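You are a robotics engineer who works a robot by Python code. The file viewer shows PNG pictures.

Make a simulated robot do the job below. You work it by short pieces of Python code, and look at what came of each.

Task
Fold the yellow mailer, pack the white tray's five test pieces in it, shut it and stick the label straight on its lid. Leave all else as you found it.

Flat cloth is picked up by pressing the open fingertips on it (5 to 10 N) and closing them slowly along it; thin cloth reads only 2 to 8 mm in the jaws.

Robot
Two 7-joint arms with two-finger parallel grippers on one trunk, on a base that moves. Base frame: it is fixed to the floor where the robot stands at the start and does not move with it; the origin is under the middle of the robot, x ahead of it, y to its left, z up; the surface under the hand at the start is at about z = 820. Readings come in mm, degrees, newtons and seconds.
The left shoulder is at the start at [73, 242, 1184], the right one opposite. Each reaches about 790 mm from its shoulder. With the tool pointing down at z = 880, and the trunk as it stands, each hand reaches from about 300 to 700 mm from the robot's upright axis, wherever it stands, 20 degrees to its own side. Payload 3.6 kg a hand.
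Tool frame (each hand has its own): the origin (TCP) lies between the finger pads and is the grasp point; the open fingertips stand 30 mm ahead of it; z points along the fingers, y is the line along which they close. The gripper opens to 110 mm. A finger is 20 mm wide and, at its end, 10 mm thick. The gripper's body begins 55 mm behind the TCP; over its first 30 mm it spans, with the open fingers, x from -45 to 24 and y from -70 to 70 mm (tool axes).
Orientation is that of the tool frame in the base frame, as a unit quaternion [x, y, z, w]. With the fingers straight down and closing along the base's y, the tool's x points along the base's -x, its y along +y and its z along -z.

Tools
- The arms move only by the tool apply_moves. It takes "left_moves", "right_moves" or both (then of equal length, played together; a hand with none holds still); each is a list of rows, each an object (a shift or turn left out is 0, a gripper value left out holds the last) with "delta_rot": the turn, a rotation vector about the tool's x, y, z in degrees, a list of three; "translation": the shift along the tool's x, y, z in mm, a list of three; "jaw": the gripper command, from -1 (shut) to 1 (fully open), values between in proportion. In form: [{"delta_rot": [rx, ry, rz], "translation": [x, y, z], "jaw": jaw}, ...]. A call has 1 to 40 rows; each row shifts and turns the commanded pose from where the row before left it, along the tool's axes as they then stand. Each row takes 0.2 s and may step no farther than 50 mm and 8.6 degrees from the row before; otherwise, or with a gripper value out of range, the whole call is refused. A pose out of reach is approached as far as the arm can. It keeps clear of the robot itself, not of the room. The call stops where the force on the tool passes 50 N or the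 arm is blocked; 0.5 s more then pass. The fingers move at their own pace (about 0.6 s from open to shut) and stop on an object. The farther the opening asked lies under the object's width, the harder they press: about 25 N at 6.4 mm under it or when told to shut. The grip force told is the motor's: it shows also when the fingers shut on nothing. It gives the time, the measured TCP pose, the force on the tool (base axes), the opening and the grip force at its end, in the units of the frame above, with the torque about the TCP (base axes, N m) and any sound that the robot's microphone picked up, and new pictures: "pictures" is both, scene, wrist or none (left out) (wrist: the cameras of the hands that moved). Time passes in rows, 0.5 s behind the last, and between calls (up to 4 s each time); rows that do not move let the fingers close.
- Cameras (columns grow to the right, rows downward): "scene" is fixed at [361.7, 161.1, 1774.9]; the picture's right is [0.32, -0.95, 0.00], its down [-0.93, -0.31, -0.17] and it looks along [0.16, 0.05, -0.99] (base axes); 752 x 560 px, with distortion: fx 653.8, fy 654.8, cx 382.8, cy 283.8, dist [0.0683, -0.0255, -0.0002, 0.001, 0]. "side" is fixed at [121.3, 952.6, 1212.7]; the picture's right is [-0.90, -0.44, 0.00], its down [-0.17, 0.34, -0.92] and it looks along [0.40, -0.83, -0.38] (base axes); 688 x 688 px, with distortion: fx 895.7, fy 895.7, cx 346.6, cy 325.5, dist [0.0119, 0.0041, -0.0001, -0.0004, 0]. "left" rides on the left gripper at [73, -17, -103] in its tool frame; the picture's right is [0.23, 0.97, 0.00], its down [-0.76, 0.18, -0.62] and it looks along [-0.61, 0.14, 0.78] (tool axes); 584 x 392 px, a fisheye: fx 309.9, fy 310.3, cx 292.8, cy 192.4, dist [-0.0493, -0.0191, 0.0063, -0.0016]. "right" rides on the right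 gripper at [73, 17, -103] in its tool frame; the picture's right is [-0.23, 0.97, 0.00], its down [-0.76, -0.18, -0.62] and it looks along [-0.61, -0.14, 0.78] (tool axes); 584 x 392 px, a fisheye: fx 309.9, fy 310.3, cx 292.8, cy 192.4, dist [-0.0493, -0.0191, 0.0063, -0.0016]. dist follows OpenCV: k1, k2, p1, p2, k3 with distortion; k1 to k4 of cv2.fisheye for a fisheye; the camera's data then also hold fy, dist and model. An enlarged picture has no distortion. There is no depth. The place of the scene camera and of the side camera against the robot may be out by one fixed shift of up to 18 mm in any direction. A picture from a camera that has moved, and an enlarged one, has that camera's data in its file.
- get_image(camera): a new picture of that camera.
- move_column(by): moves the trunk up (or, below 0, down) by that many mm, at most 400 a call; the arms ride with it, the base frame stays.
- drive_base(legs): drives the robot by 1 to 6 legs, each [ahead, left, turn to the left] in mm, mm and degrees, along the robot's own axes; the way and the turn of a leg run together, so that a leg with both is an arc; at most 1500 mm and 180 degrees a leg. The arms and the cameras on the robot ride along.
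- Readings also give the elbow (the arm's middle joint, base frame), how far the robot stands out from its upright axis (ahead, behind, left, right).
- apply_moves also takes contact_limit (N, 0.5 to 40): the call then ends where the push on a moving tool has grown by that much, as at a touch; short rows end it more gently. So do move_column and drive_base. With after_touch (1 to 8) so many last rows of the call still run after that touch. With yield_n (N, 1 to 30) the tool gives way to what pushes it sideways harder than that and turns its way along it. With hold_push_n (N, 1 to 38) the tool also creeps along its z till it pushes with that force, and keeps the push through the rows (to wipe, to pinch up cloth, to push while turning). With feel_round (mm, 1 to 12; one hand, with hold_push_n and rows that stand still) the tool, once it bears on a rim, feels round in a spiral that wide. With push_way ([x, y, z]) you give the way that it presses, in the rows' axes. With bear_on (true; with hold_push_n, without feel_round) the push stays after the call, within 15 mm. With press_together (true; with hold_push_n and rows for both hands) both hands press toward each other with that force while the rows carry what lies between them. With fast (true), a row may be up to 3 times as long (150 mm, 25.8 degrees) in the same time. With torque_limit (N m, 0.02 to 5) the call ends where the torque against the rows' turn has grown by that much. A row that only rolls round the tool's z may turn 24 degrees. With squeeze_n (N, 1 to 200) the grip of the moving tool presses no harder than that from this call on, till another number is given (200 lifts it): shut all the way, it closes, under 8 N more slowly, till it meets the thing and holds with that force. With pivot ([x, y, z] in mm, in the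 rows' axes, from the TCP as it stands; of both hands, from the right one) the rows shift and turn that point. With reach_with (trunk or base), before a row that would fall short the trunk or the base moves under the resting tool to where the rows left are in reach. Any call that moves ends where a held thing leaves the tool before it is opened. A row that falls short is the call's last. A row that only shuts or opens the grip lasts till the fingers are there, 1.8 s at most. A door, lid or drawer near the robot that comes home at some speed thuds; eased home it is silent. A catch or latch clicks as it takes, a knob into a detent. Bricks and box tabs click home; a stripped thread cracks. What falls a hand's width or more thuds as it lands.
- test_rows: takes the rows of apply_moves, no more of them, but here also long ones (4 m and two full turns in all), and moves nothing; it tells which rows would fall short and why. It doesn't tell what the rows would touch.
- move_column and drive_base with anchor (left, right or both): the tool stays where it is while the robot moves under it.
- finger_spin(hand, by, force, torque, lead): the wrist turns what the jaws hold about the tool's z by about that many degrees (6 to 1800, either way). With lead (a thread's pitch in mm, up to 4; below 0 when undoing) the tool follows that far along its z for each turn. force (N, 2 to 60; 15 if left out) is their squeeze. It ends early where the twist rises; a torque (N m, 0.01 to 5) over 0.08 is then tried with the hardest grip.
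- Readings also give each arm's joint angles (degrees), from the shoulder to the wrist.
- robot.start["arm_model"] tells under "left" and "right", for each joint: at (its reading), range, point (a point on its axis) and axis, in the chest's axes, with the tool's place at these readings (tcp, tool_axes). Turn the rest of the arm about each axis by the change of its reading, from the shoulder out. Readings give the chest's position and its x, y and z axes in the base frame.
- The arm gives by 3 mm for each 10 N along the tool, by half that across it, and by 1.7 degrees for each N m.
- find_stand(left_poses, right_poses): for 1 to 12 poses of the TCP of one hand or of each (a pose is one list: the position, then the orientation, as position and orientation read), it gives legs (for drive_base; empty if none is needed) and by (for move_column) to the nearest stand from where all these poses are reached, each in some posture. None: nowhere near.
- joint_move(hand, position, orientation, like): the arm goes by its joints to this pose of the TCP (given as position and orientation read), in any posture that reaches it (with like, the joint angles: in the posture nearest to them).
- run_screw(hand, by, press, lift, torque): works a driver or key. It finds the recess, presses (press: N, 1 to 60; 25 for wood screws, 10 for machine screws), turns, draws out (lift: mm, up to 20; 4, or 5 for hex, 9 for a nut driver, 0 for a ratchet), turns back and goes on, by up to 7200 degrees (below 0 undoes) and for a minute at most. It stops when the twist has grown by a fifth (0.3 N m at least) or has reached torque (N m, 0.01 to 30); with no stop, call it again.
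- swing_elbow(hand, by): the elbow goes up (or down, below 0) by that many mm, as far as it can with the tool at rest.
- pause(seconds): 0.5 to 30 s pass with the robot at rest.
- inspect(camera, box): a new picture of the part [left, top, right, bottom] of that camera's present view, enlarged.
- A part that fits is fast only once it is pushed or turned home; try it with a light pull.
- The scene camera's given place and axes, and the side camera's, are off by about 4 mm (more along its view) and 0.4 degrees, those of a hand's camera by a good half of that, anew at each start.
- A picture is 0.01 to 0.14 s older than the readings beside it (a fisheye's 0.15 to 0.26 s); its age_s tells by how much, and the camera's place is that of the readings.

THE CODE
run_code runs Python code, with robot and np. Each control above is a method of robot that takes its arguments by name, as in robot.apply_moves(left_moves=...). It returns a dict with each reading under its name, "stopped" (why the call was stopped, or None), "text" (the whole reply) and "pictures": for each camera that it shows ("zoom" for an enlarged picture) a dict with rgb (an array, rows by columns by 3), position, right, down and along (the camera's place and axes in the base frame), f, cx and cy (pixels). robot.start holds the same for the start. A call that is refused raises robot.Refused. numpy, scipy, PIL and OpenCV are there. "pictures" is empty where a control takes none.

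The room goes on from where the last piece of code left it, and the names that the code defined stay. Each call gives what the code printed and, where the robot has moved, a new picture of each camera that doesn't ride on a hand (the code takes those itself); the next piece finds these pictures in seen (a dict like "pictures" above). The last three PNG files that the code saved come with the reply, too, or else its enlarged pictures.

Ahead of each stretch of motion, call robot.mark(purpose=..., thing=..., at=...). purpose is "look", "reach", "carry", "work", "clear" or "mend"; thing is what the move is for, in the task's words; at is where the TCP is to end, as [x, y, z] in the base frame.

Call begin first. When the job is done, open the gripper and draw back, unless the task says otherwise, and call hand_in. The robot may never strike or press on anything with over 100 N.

Request:
begin()

```text
The code runs in /workdir/runs/start0.
time: 0.0
left_position: [419.4, 420.2, 961.8]
left_orientation: [0.001, 1.0, 0.0, 0.001]
left_ft_force: [0.1, -0.5, 0.9]
left_ft_torque: [0.03, -0.03, 0.03]
left_opening: 110.0
left_grasp_force: 0.0
left_joint angles: [45.9, 73.2, -34.2, 110.5, 121.3, -122.4, 71.8]
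left_elbow: [159.7, 535.0, 1114.7]
right_position: [410.8, 24.7, 1015.0]
right_orientation: [0.001, 1.0, 0.0, 0.0]
right_ft_force: [0.0, 0.3, 0.8]
right_ft_torque: [-0.01, 0.02, 0.0]
right_opening: 109.7
right_grasp_force: 0.0
right_joint angles: [110.6, 8.8, -99.0, 100.1, -108.9, 97.2, -120.0]
right_elbow: [380.2, -261.7, 1244.4]
trunk travel left (down, up): [-300.0, 463.0]
robot x, y, heading: [0.5, -2.0, 0.1]
stands out: [474.0, 284.0, 608.0, 315.0]
chest position: [54.0, 0.8, 1186.7]
chest axes: [[0.989, 0.0, -0.1479], [0.0, 1.0, -0.0002], [0.1479, 0.0002, 0.989]]
at 0 s; pictures: scene, side
```

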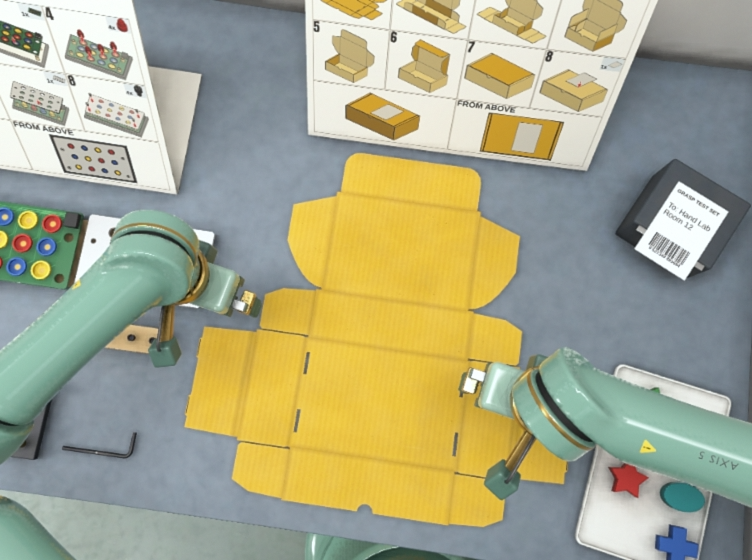

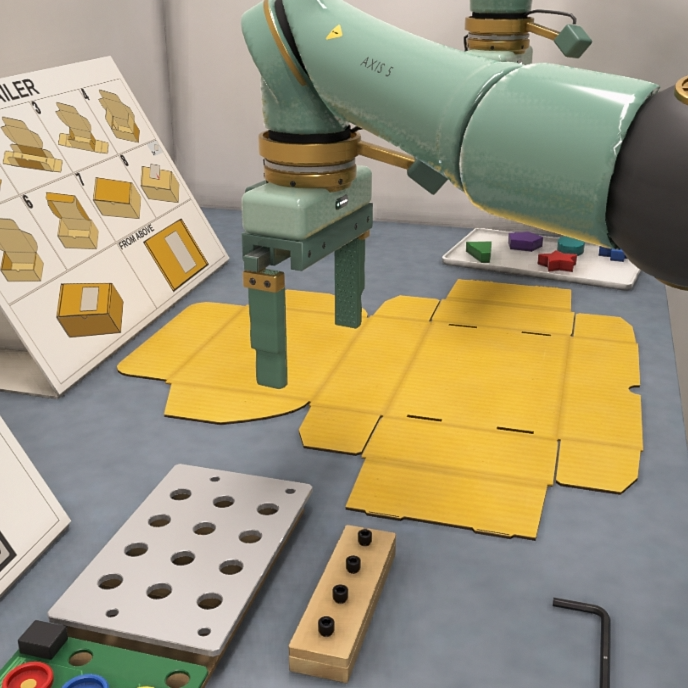

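```python
import os, json
print(os.getcwd(), os.listdir('.'))
print(robot.start.keys())
print(robot.start['text'])
for k,v in robot.start['pictures'].items():
    print(k, {a:(b if a!='rgb' else b.shape) for a,b in v.items()})
print(robot.start['arm_model'])
r=robot.inspect(camera='scene', box=[300,0,660,180])
print(r['text'])
r2=robot.inspect(camera='side', box=[0,40,240,400])
print({a:(b if a!='rgb' else b.shape) for a,b in r2['pictures']['zoom'].items()})
```

```text
/workdir/runs/start0 ['now.json', '.link', '.new', '.mark', '.shown', 'printed.txt', 'pics']
dict_keys(['stopped', 'text', 'time', 'left_position', 'left_orientation', 'left_ft_force', 'left_ft_torque', 'left_opening', 'left_grasp_force', 'left_joint angles', 'left_elbow', 'right_position', 'right_orientation', 'right_ft_force', 'right_ft_torque', 'right_opening', 'right_grasp_force', 'right_joint angles', 'right_elbow', 'trunk travel left (down, up)', 'robot x, y, heading', 'stands out', 'chest position', 'chest axes', 'pictures', 'arm_model'])
time: 0.0
left_position: [419.4, 420.2, 961.8]
left_orientation: [0.001, 1.0, 0.0, 0.001]
left_ft_force: [0.1, -0.5, 0.9]
left_ft_torque: [0.03, -0.03, 0.03]
left_opening: 110.0
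left_grasp_force: 0.0
left_joint angles: [45.9, 73.2, -34.2, 110.5, 121.3, -122.4, 71.8]
left_elbow: [159.7, 535.0, 1114.7]
right_position: [410.8, 24.7, 1015.0]
right_orientation: [0.001, 1.0, 0.0, 0.0]
right_ft_force: [0.0, 0.3, 0.8]
right_ft_torque: [-0.01, 0.02, 0.0]
right_opening: 109.7
right_grasp_force: 0.0
right_joint angles: [110.6, 8.8, -99.0, 100.1, -108.9, 97.2, -120.0]
right_elbow: [380.2, -261.7, 1244.4]
trunk travel left (down, up): [-300.0, 463.0]
robot x, y, heading: [0.5, -2.0, 0.1]
stands out: [474.0, 284.0, 608.0, 315.0]
chest position: [54.0, 0.8, 1186.7]
chest axes: [[0.989, 0.0, -0.1479], [0.0, 1.0, -0.0002], [0.1479, 0.0002, 0.989]]
scene {'position': array([ 361.7,  161.1, 1774.9]), 'right': array([ 0.3193, -0.9476,  0.    ]), 'down': array([-0.9344, -0.3149, -0.1663]), 'along': array([ 0.1576,  0.0531, -0.9861]), 'f': 653.8, 'cx': 382.8, 'cy': 283.8, 'fy': 654.8, 'dist': array([ 0.0683, -0.0255, -0.0002,  0.001 ,  0.    ]), 'model': 'radial', 'age_s': 0.06, 'rgb': (560, 752, 3)}
right {'position': array([ 338.3,   40.7, 1115.8]), 'right': array([ 0.2284,  0.9736, -0.    ]), 'down': array([ 0.7614, -0.1785,  0.6232]), 'along': array([ 0.6068, -0.1424, -0.782 ]), 'f': 309.9, 'cx': 292.8, 'cy': 192.4, 'fy': 310.3, 'dist': array([-0.0493, -0.0191,  0.0063, -0.0016]), 'model': 'fisheye', 'age_s': 0.241, 'rgb': (392, 584, 3)}
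left {'position': array([ 347.4,  403.3, 1064.5]), 'right': array([-2.287e-01,  9.735e-01, -7.000e-04]), 'down': array([0.7625, 0.1796, 0.6216]), 'along': array([ 0.6052,  0.1416, -0.7834]), 'f': 309.9, 'cx': 292.8, 'cy': 192.4, 'fy': 310.3, 'dist': array([-0.0493, -0.0191,  0.0063, -0.0016]), 'model': 'fisheye', 'age_s': 0.21, 'rgb': (392, 584, 3)}
side {'position': array([ 121.3,  952.6, 1212.7]), 'right': array([-0.9002, -0.4355,  0.    ]), 'down': array([-0.1666,  0.3443, -0.924 ]), 'along': array([ 0.4024, -0.8318, -0.3825]), 'f': 895.7, 'cx': 346.6, 'cy': 325.5, 'fy': 895.7, 'dist': array([ 0.0119,  0.0041, -0.0001, -0.0004,  0.    ]), 'model': 'radial', 'age_s': 0.083, 'rgb': (688, 688, 3)}
{'left': {'at': [45.95, 73.16, -34.19, 110.46, 121.3, -122.42, 71.83], 'range': [[-66.0, 170.0], [-23.0, 147.0], [-147.0, 147.0], [2.0, 144.0], [-164.0, 164.0], [-164.0, 164.0], [-172.0, 172.0]], 'point': [[19.4, 173.4, 0.2], [19.4, 241.5, 0.2], [38.9, 331.1, -18.6], [112.4, 535.3, -56.1], [204.2, 514.9, -33.8], [366.4, 419.6, 20.6], [374.5, 419.6, -33.8]], 'axis': [[0.0, -1.0, -0.0002], [0.6949, -0.0001, 0.7191], [-0.2083, -0.9572, 0.2011], [0.1787, -0.2394, -0.9543], [-0.8281, 0.4871, -0.2773], [-0.8877, -0.2701, 0.3728], [-0.148, -0.0002, 0.989]], 'slides': [False, False, False, False, False, False, False], 'tcp': [394.5, 419.6, -167.4], 'tool_axes': [[-0.989, 0.0, -0.148], [-0.0001, 1.0, 0.0002], [0.148, 0.0002, -0.989]]}, 'right': {'at': [110.58, 8.84, -99.03, 100.14, -108.9, 97.16, -120.02], 'range': [[-66.0, 170.0], [-23.0, 147.0], [-147.0, 147.0], [2.0, 144.0], [-164.0, 164.0], [-164.0, 164.0], [-172.0, 172.0]], 'point': [[19.4, -173.9, 0.2], [19.4, -242.0, 0.1], [105.9, -256.3, 32.7], [313.7, -261.5, 105.9], [344.1, -169.8, 101.3], [350.3, 23.6, 71.4], [358.4, 23.6, 17.0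]], 'axis': [[0.0, -1.0, -0.0002], [0.352, 0.0002, -0.936], [0.9249, -0.1538, 0.3477], [-0.325, 0.1548, 0.9329], [0.0313, 0.9877, -0.153], [-0.6674, 0.4338, -0.6053], [0.1479, 0.0007, -0.989]], 'slides': [False, False, False, False, False, False, False], 'tcp': [378.4, 23.7, -116.6], 'tool_axes': [[-0.989, 0.0003, -0.1479], [0.0002, 1.0, 0.0008], [0.1479, 0.0007, -0.989]]}}
2.11 times; it has an f, cx and cy of its own
{'position': array([ 121.3,  952.6, 1212.7]), 'right': array([-0.9002, -0.4355,  0.    ]), 'down': array([-0.1666,  0.3443, -0.924 ]), 'along': array([ 0.4024, -0.8318, -0.3825]), 'f': 1713.9, 'cx': 699.8, 'cy': 545.4, 'age_s': 0.083, 'rgb': (688, 688, 3)}
at 0 s; pictures: 002_zoom.png, 003_zoom.png
```

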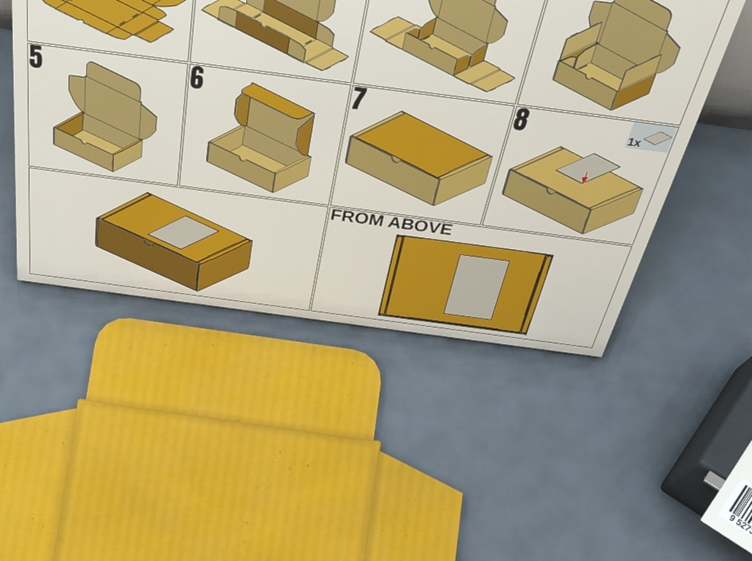

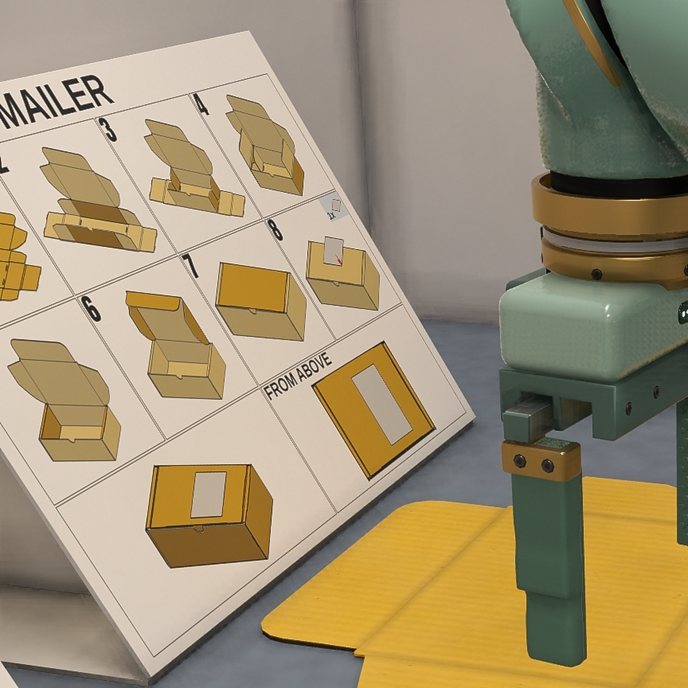

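```python
from PIL import Image
import cv2
def save(p,name,scale=1):
    im=Image.fromarray(p['rgb'] if isinstance(p,dict) else p)
    if scale!=1: im=im.resize((int(im.width*scale),int(im.height*scale)),Image.LANCZOS)
    im.save(name)
L0=robot.get_image(camera='left')['pictures']['left']
R0=robot.get_image(camera='right')['pictures']['right']
save(L0,'a.png',2); save(R0,'b.png',2)
z=robot.inspect(camera='side', box=[0,80,180,260])['pictures']['zoom']
save(z,'c.png')
```

```text
at 0 s; pictures: a.png, b.png, c.png
```

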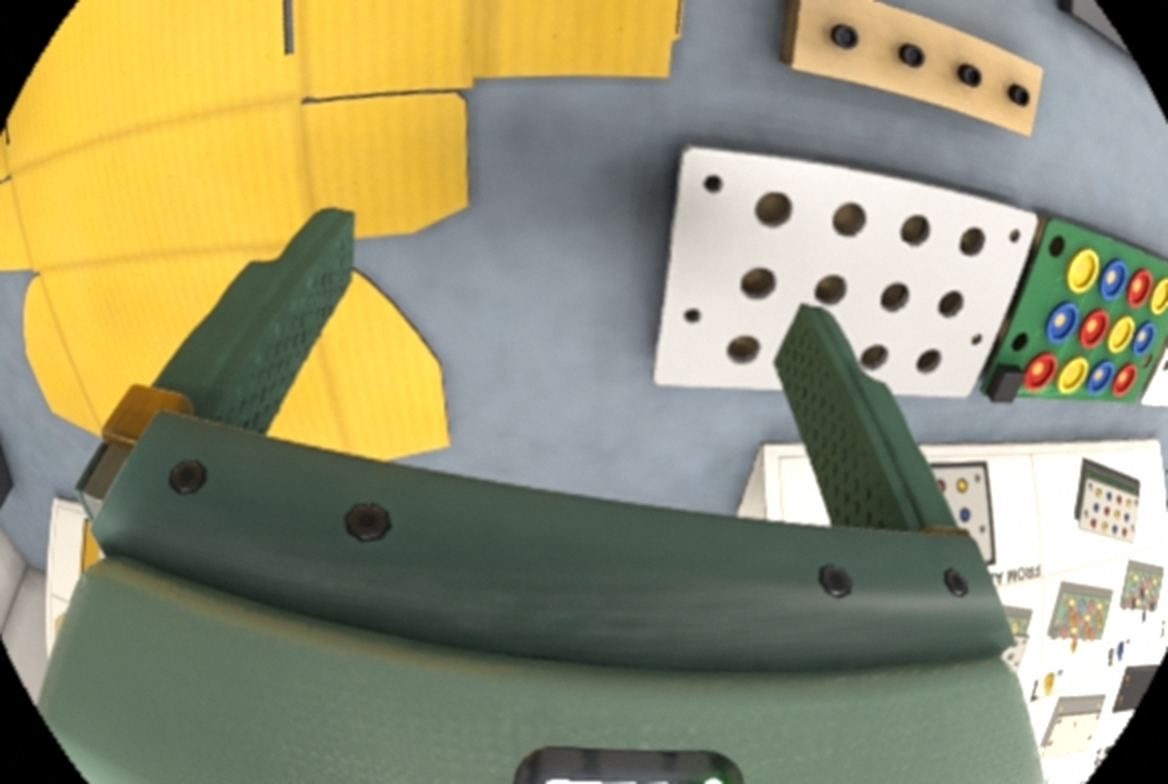

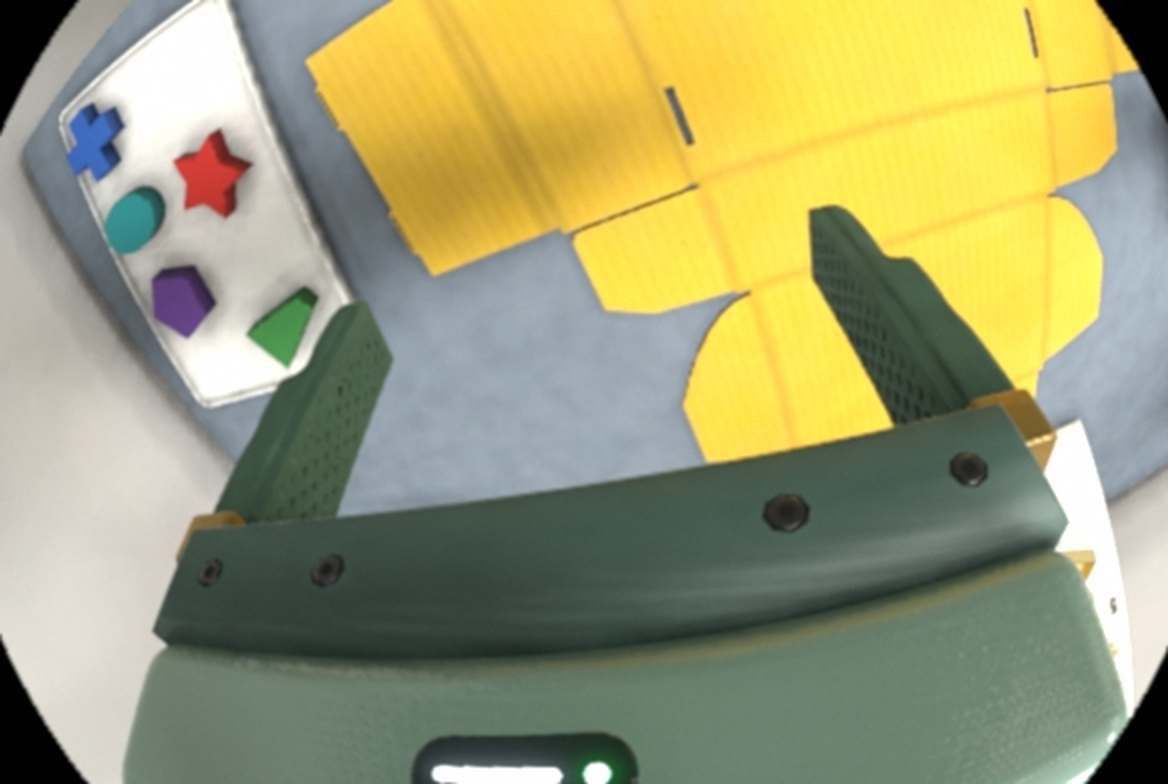

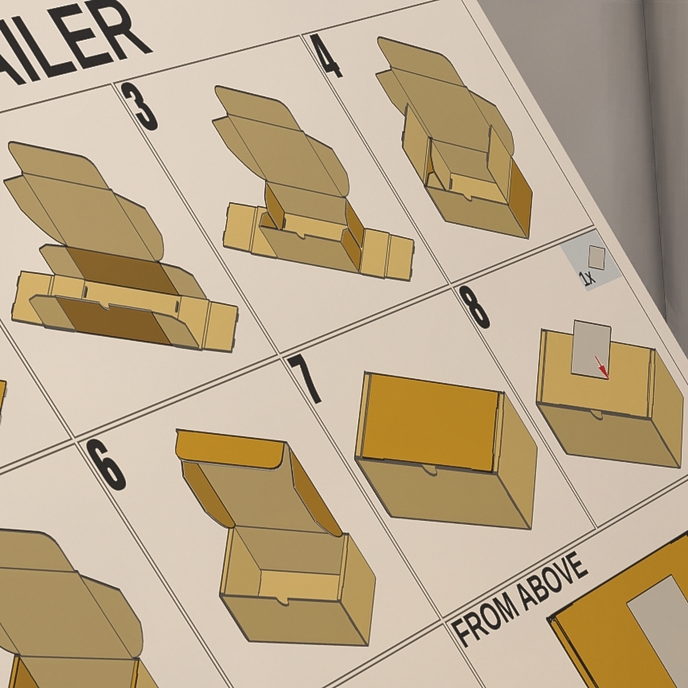

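```python
from scipy.spatial.transform import Rotation as Rot
def camR(c): return np.array([c['right'],c['down'],c['along']],float)
def proj(c,P):
    P=np.atleast_2d(np.array(P,float))
    X=(P-np.array(c['position']))@camR(c).T
    x=X[:,0]/X[:,2]; y=X[:,1]/X[:,2]
    fy=c.get('fy',c['f']); m=c.get('model',None)
    if m=='radial':
        k1,k2,p1,p2,k3=c['dist']; r2=x*x+y*y
        d=1+k1*r2+k2*r2**2+k3*r2**3
        x,y=x*d+2*p1*x*y+p2*(r2+2*x*x), y*d+p1*(r2+2*y*y)+2*p2*x*y
    elif m=='fisheye':
        rr=np.hypot(X[:,0],X[:,1]); th=np.arctan2(rr,X[:,2]); k=c['dist']
        td=th*(1+k[0]*th**2+k[1]*th**4+k[2]*th**6+k[3]*th**8)
        x=X[:,0]/np.maximum(rr,1e-9)*td; y=X[:,1]/np.maximum(rr,1e-9)*td
    return np.stack([c['f']*x+c['cx'],fy*y+c['cy']],1)
def ray(c,uv):
    uv=np.atleast_2d(np.array(uv,float)); fy=c.get('fy',c['f']); m=c.get('model',None)
    K=np.array([[c['f'],0,c['cx']],[0,fy,c['cy']],[0,0,1]])
    if m=='radial': xy=cv2.undistortPoints(uv[:,None,:],K,np.array(c['dist']))[:,0]
    elif m=='fisheye': xy=cv2.fisheye.undistortPoints(uv[:,None,:],K,np.array(c['dist']))[:,0]
    else: xy=np.stack([(uv[:,0]-c['cx'])/c['f'],(uv[:,1]-c['cy'])/fy],1)
    d=np.c_[xy,np.ones(len(xy))]@camR(c)
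    return d/np.linalg.norm(d,axis=1,keepdims=True)
def onz(c,uv,z):
    d=ray(c,uv); p=np.array(c['position'],float)
    return p+d*((z-p[2])/d[:,2])[:,None]
def tri(obs):
    A=np.zeros((3,3));b=np.zeros(3)
    for c,uv in obs:
        d=ray(c,uv)[0]; M=np.eye(3)-np.outer(d,d); A+=M; b+=M@np.array(c['position'],float)
    P=np.linalg.solve(A,b)
    return P,[np.linalg.norm(np.cross(P-c['position'],ray(c,uv)[0])) for c,uv in obs]
from PIL import ImageDraw
def ortho(c,o,ex,ey,xr,yr,z,s=2,grid=50):
    # picture: up = +ex, left=+ey
    xs=np.arange(xr[1],xr[0],-1/s); ys=np.arange(yr[1],yr[0],-1/s)
    X,Y=np.meshgrid(xs,ys,indexing='ij')
    P=np.array([o[0],o[1],z])+X[...,None]*np.array([ex[0],ex[1],0])+Y[...,None]*np.array([ey[0],ey[1],0])
    uv=proj(c,P.reshape(-1,3)).reshape(X.shape+(2,)).astype(np.float32)
    im=cv2.remap(c['rgb'],uv[...,0],uv[...,1],cv2.INTER_CUBIC)
    im=Image.fromarray(im); d=ImageDraw.Draw(im,'RGBA')
    if grid:
        for x in np.arange(np.ceil(xr[0]/grid)*grid,xr[1],grid):
            v=(xr[1]-x)*s; d.line([(0,v),(im.width,v)],fill=(255,0,0,70)); d.text((2,v),str(int(x)),fill=(255,0,0,255))
        for y in np.arange(np.ceil(yr[0]/grid)*grid,yr[1],grid):
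            u=(yr[1]-y)*s; d.line([(u,0),(u,im.height)],fill=(255,0,0,70)); d.text((u+2,2),str(int(y)),fill=(255,0,0,255))
    return im
S0=robot.get_image(camera='scene')['pictures']['scene']
D0=robot.get_image(camera='side')['pictures']['side']
ortho(S0,(0,0),(1,0),(0,1),(100,1050),(-450,750),820,s=1.2).save('a.png')
ortho(D0,(0,0),(1,0),(0,1),(100,1050),(-450,750),820,s=1.2).save('b.png')
ortho(R0,(0,0),(1,0),(0,1),(100,1050),(-450,750),820,s=1.2).save('c.png')
```

```text
at 0 s; pictures: a.png, b.png, c.png
```

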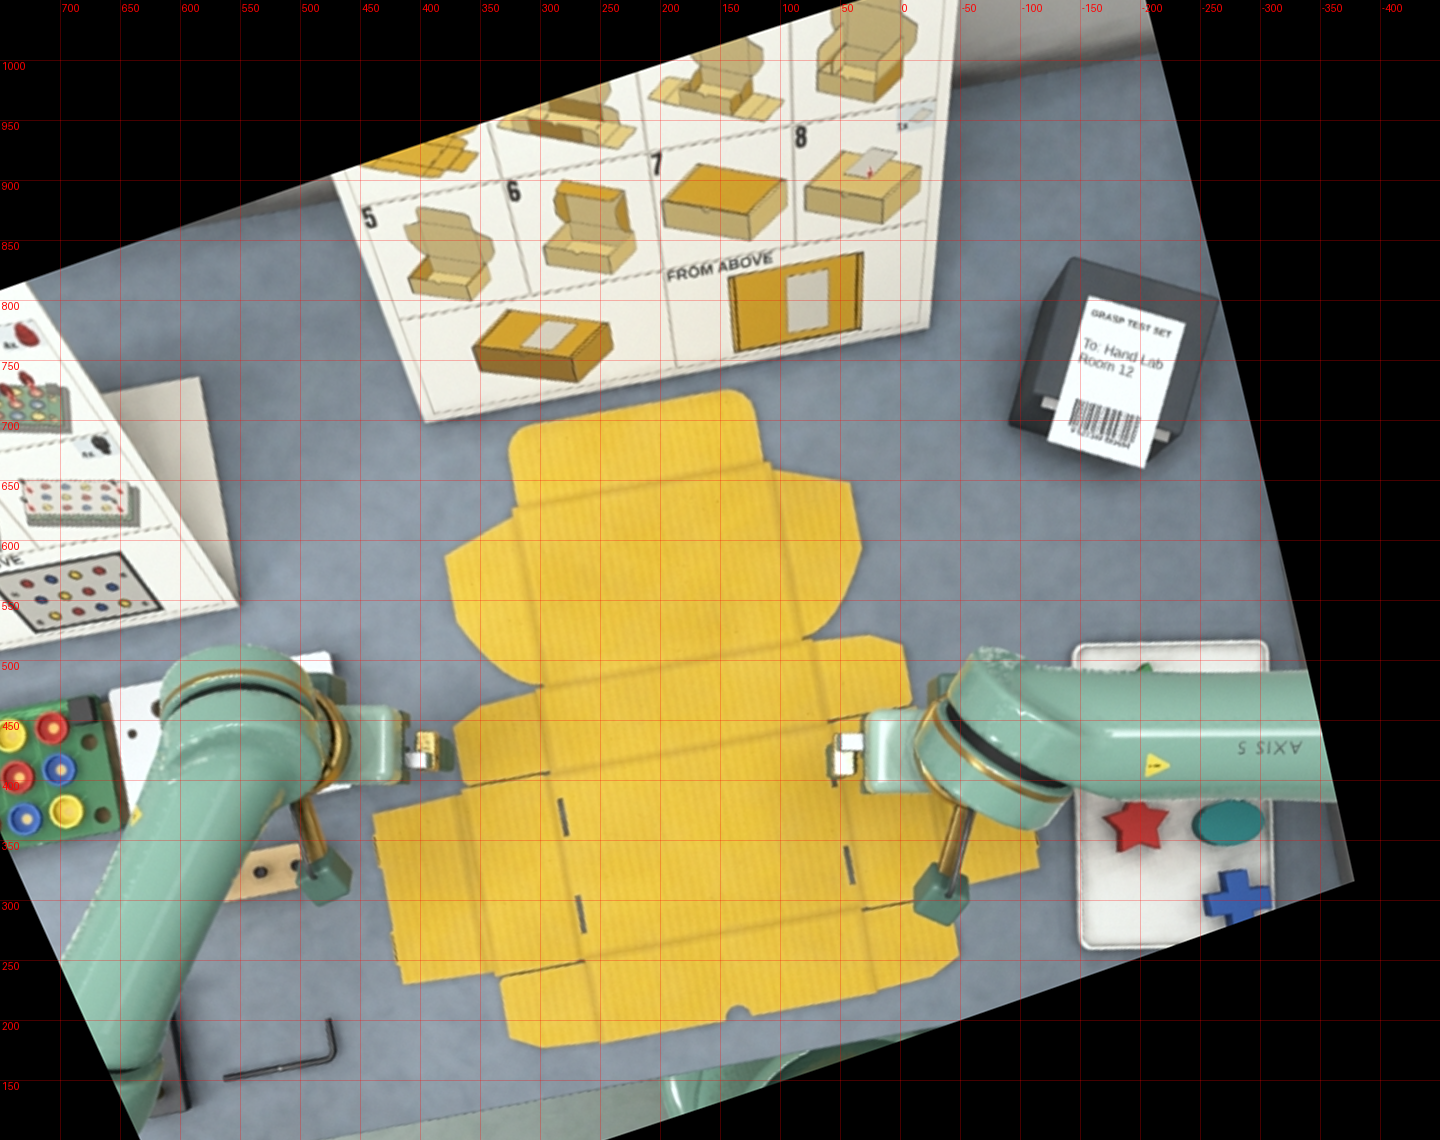

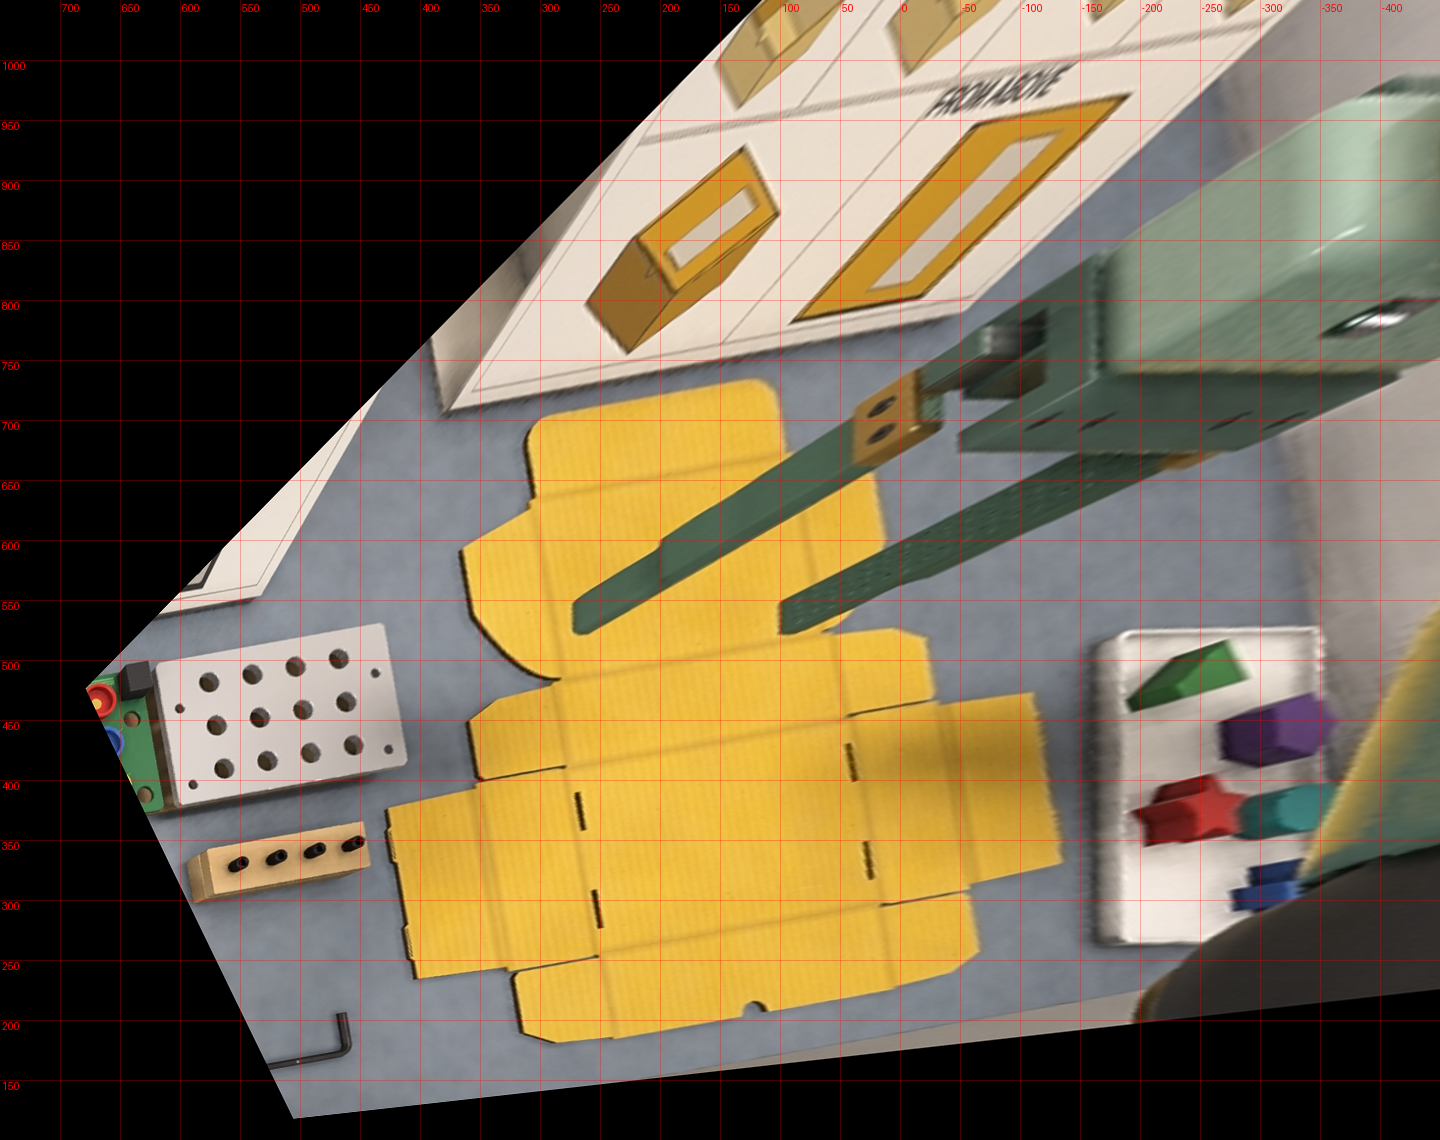

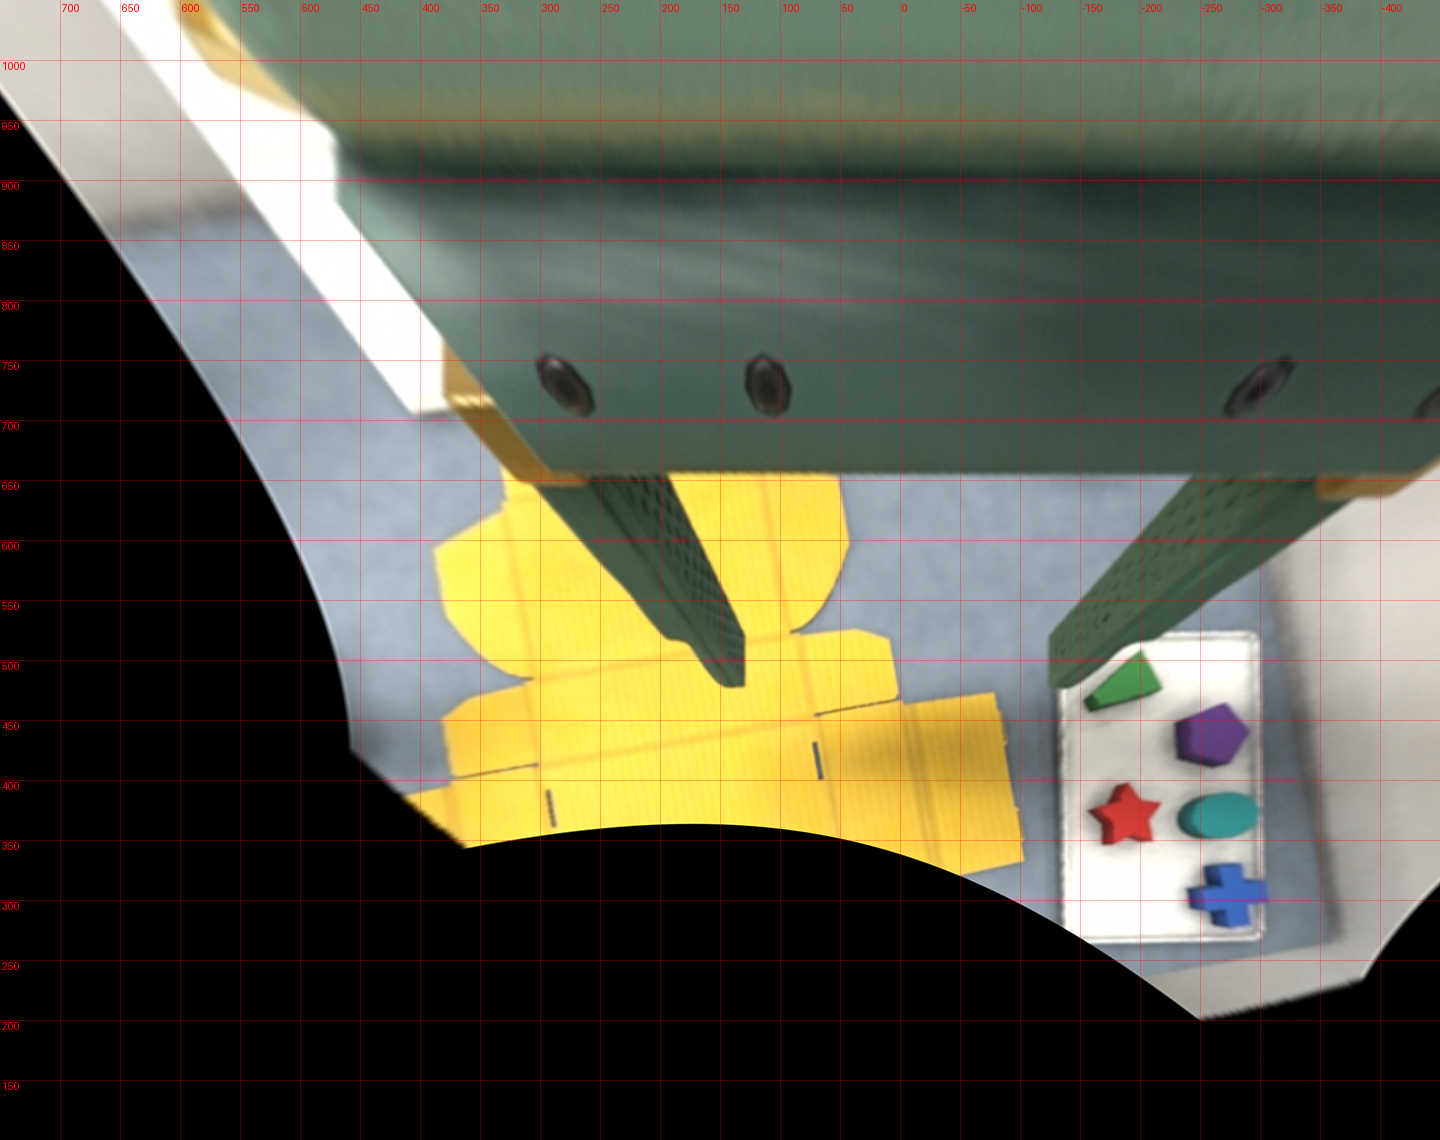

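```python
Z={}
def zoom(cam,box):
    return robot.inspect(camera=cam, box=[int(b) for b in box])['pictures']['zoom']
Z['sl']=zoom('scene',[170,270,400,510])
Z['sr']=zoom('scene',[400,300,620,540])
Z['st']=zoom('scene',[270,140,540,340])
save(Z['sl'],'a.png',1.6);save(Z['sr'],'b.png',1.6);save(Z['st'],'c.png',1.6)
```

```text
at 0 s; pictures: a.png, b.png, c.png
```

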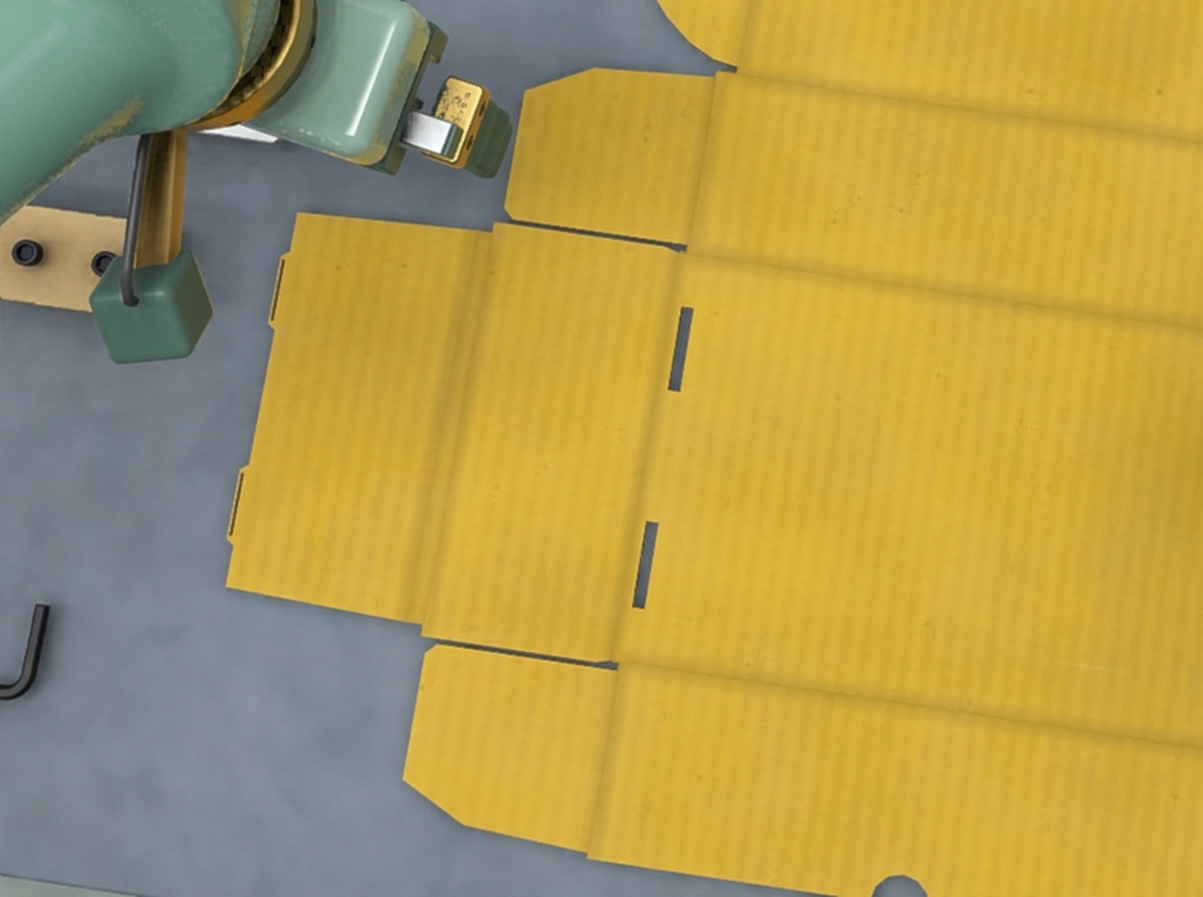

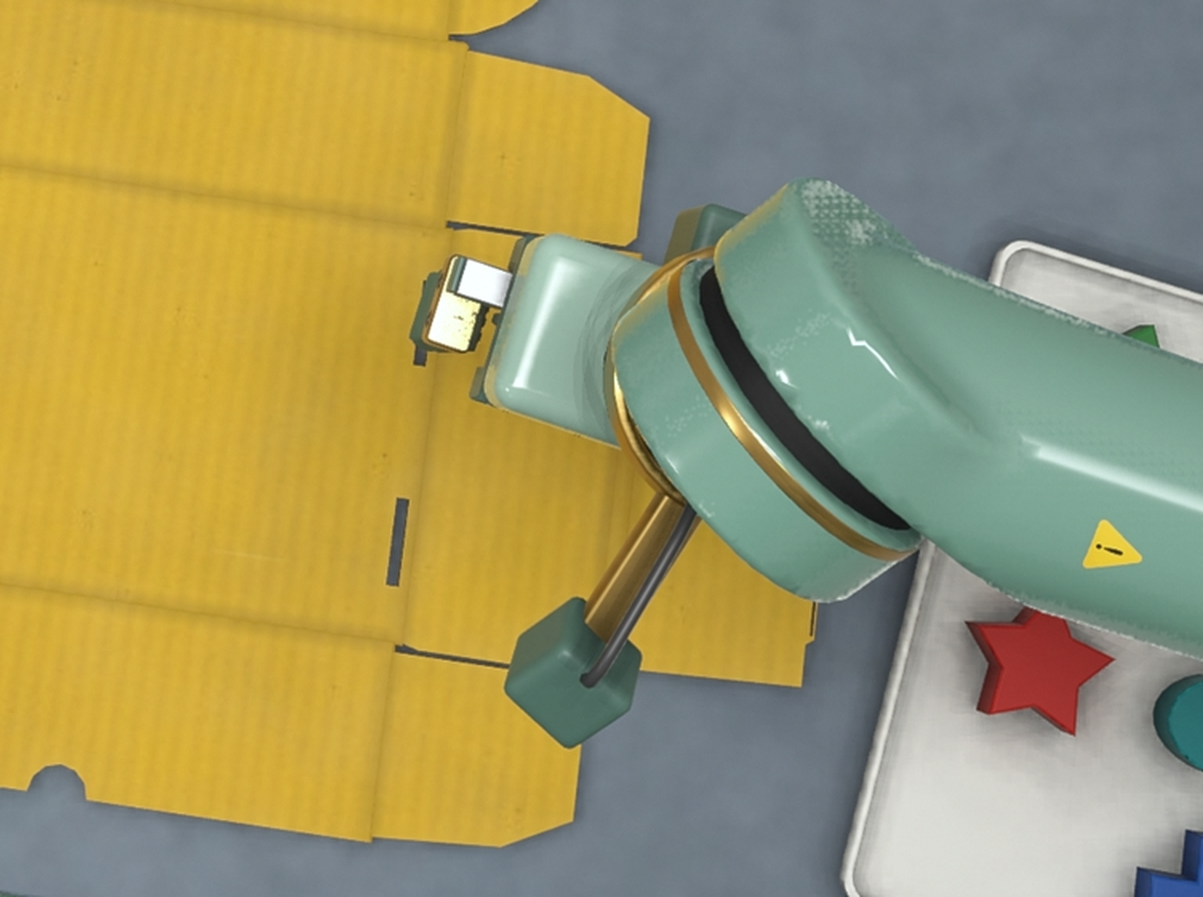

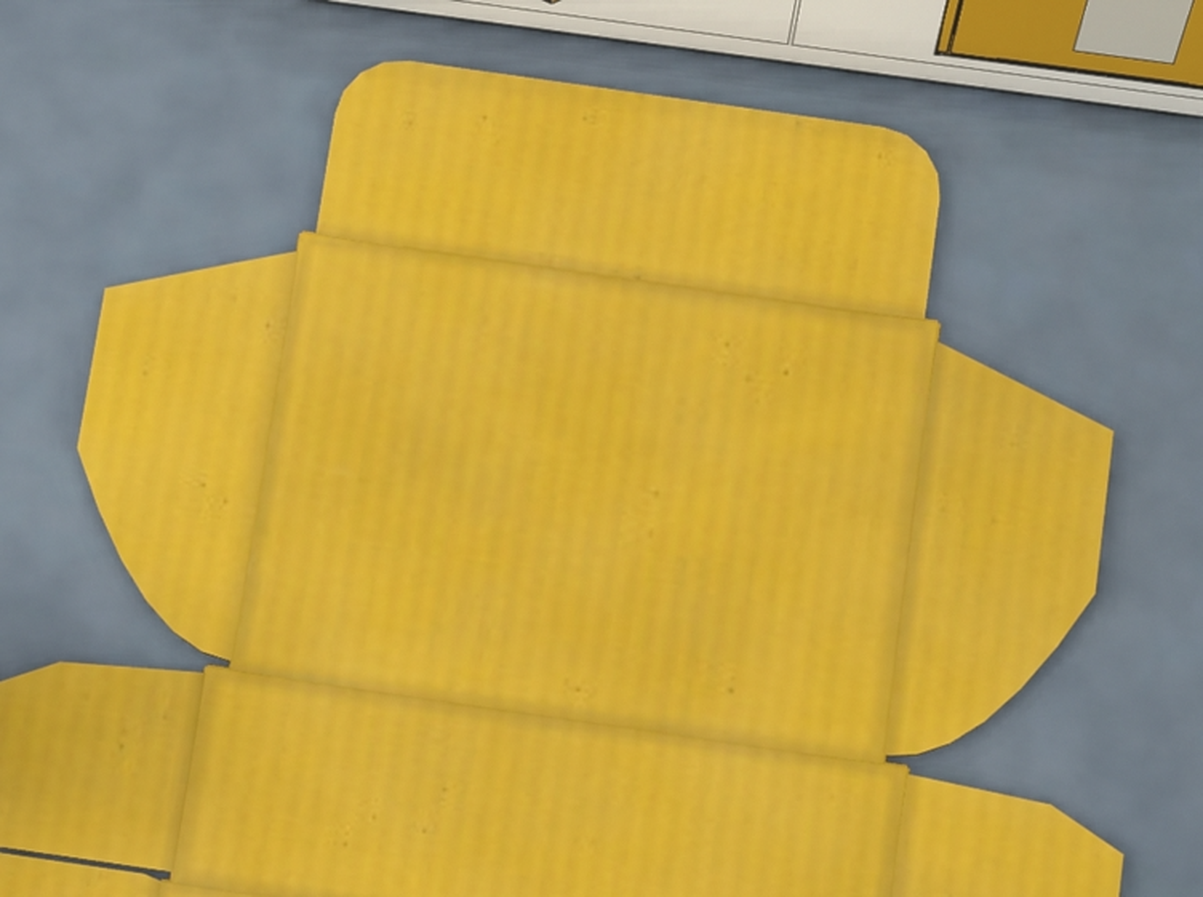

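```python
Z['dl']=zoom('side',[330,380,570,560])
Z['df']=zoom('side',[520,300,688,510])
Z['lab']=zoom('scene',[605,150,752,290])
save(Z['dl'],'a.png',1.6);save(Z['df'],'b.png',1.6);save(Z['lab'],'c.png',1.6)
```

```text
at 0 s; pictures: a.png, b.png, c.png
```

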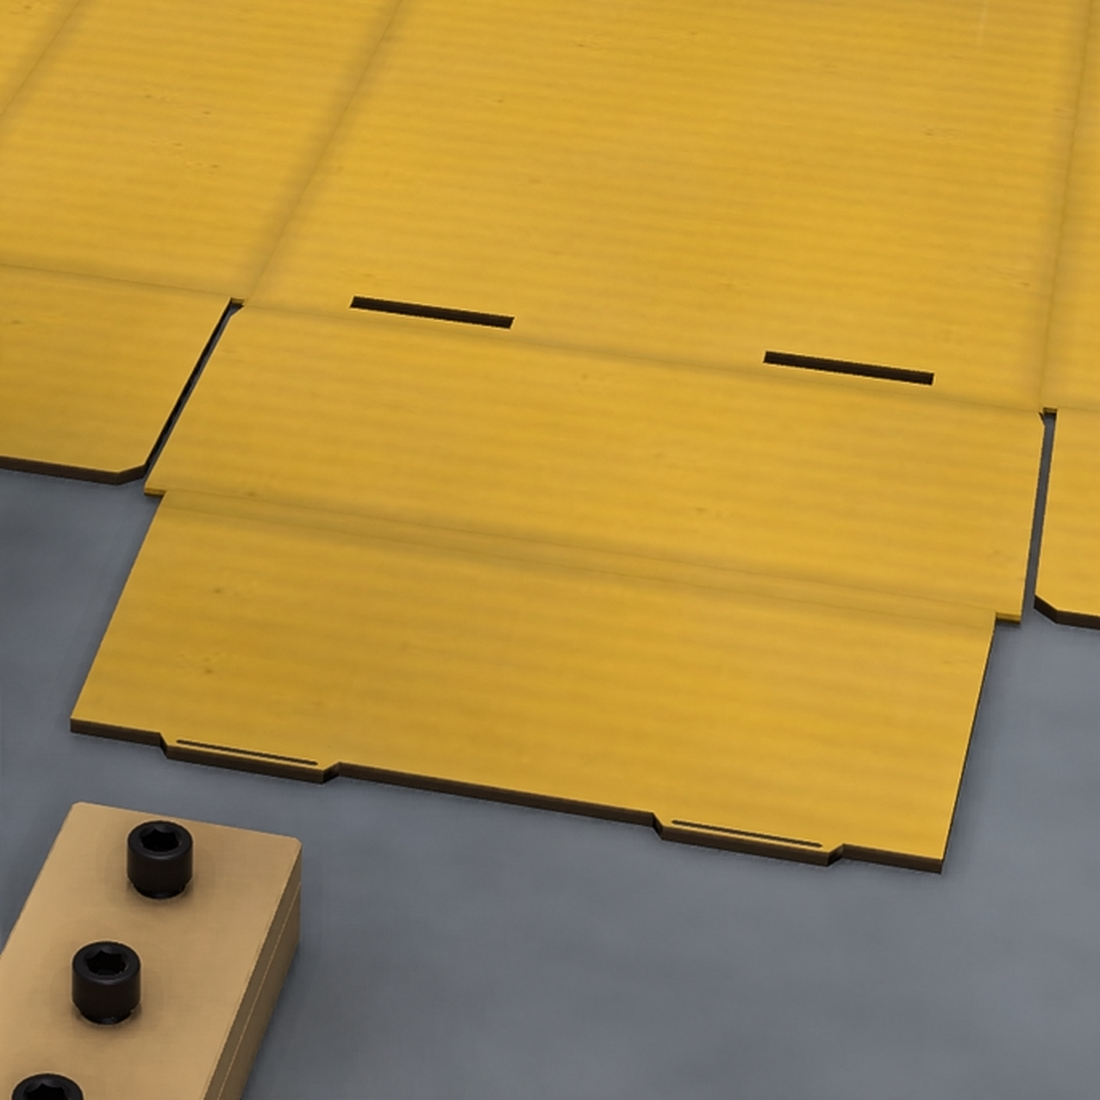

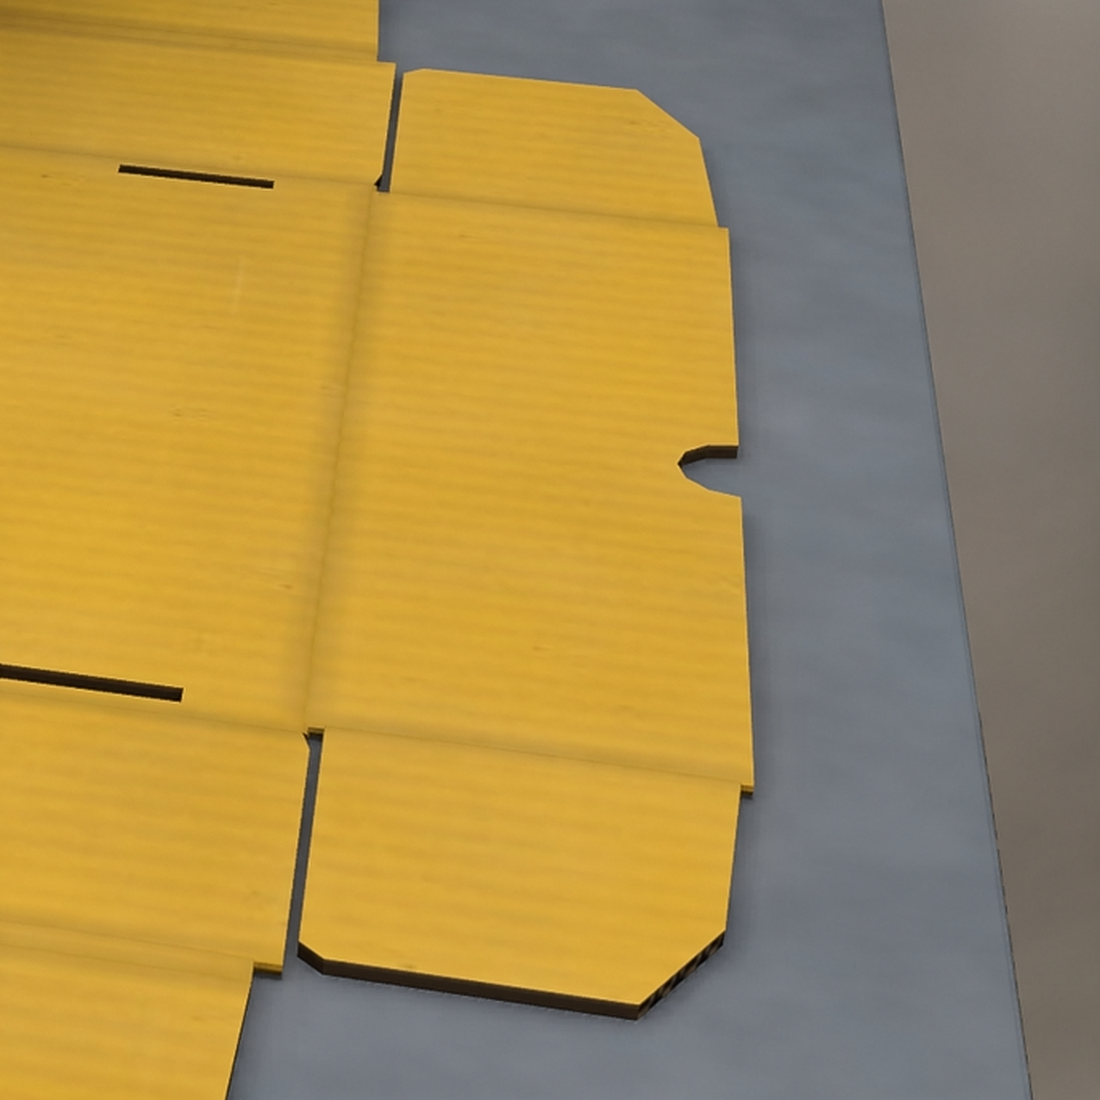

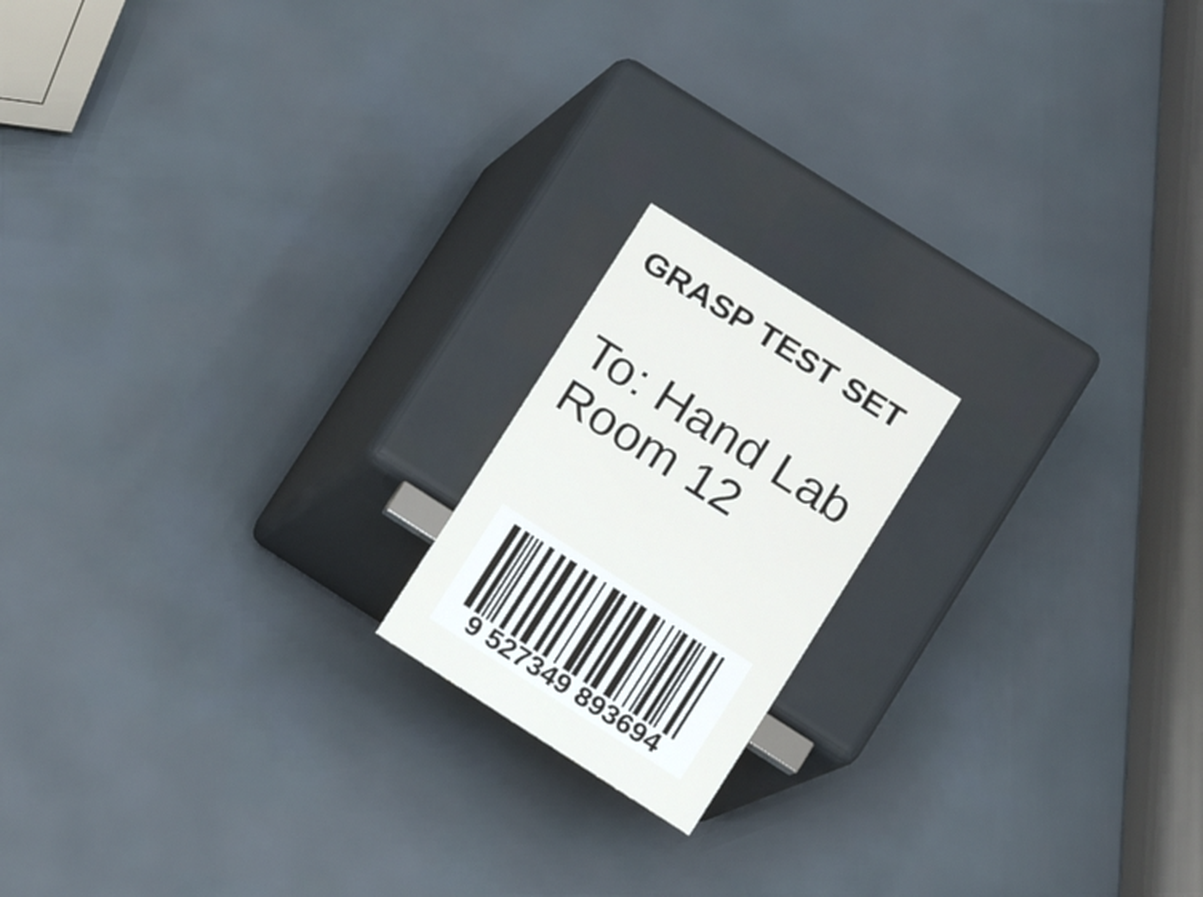

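```python
Z['fin']=zoom('side',[225,230,395,400])
Z['rc']=zoom('right',[140,0,400,200])
Z['lc']=zoom('left',[110,0,370,240])
save(Z['fin'],'a.png',1.6);save(Z['rc'],'b.png',2);save(Z['lc'],'c.png',2)
for k in ['rc','lc']: print({a:(b if a!='rgb' else b.shape) for a,b in Z[k].items()})
```

```text
{'position': array([ 338.3,   40.7, 1115.8]), 'right': array([ 0.2284,  0.9736, -0.    ]), 'down': array([ 0.7614, -0.1785,  0.6232]), 'along': array([ 0.6068, -0.1424, -0.782 ]), 'f': 524.6, 'cx': 353.9, 'cy': 507.3, 'age_s': 0.241, 'rgb': (584, 584, 3)}
{'position': array([ 347.4,  403.3, 1064.5]), 'right': array([-2.287e-01,  9.735e-01, -7.000e-04]), 'down': array([0.7625, 0.1796, 0.6216]), 'along': array([ 0.6052,  0.1416, -0.7834]), 'f': 496.8, 'cx': 432.0, 'cy': 473.9, 'age_s': 0.21, 'rgb': (584, 584, 3)}
at 0 s; pictures: a.png, b.png, c.png
```

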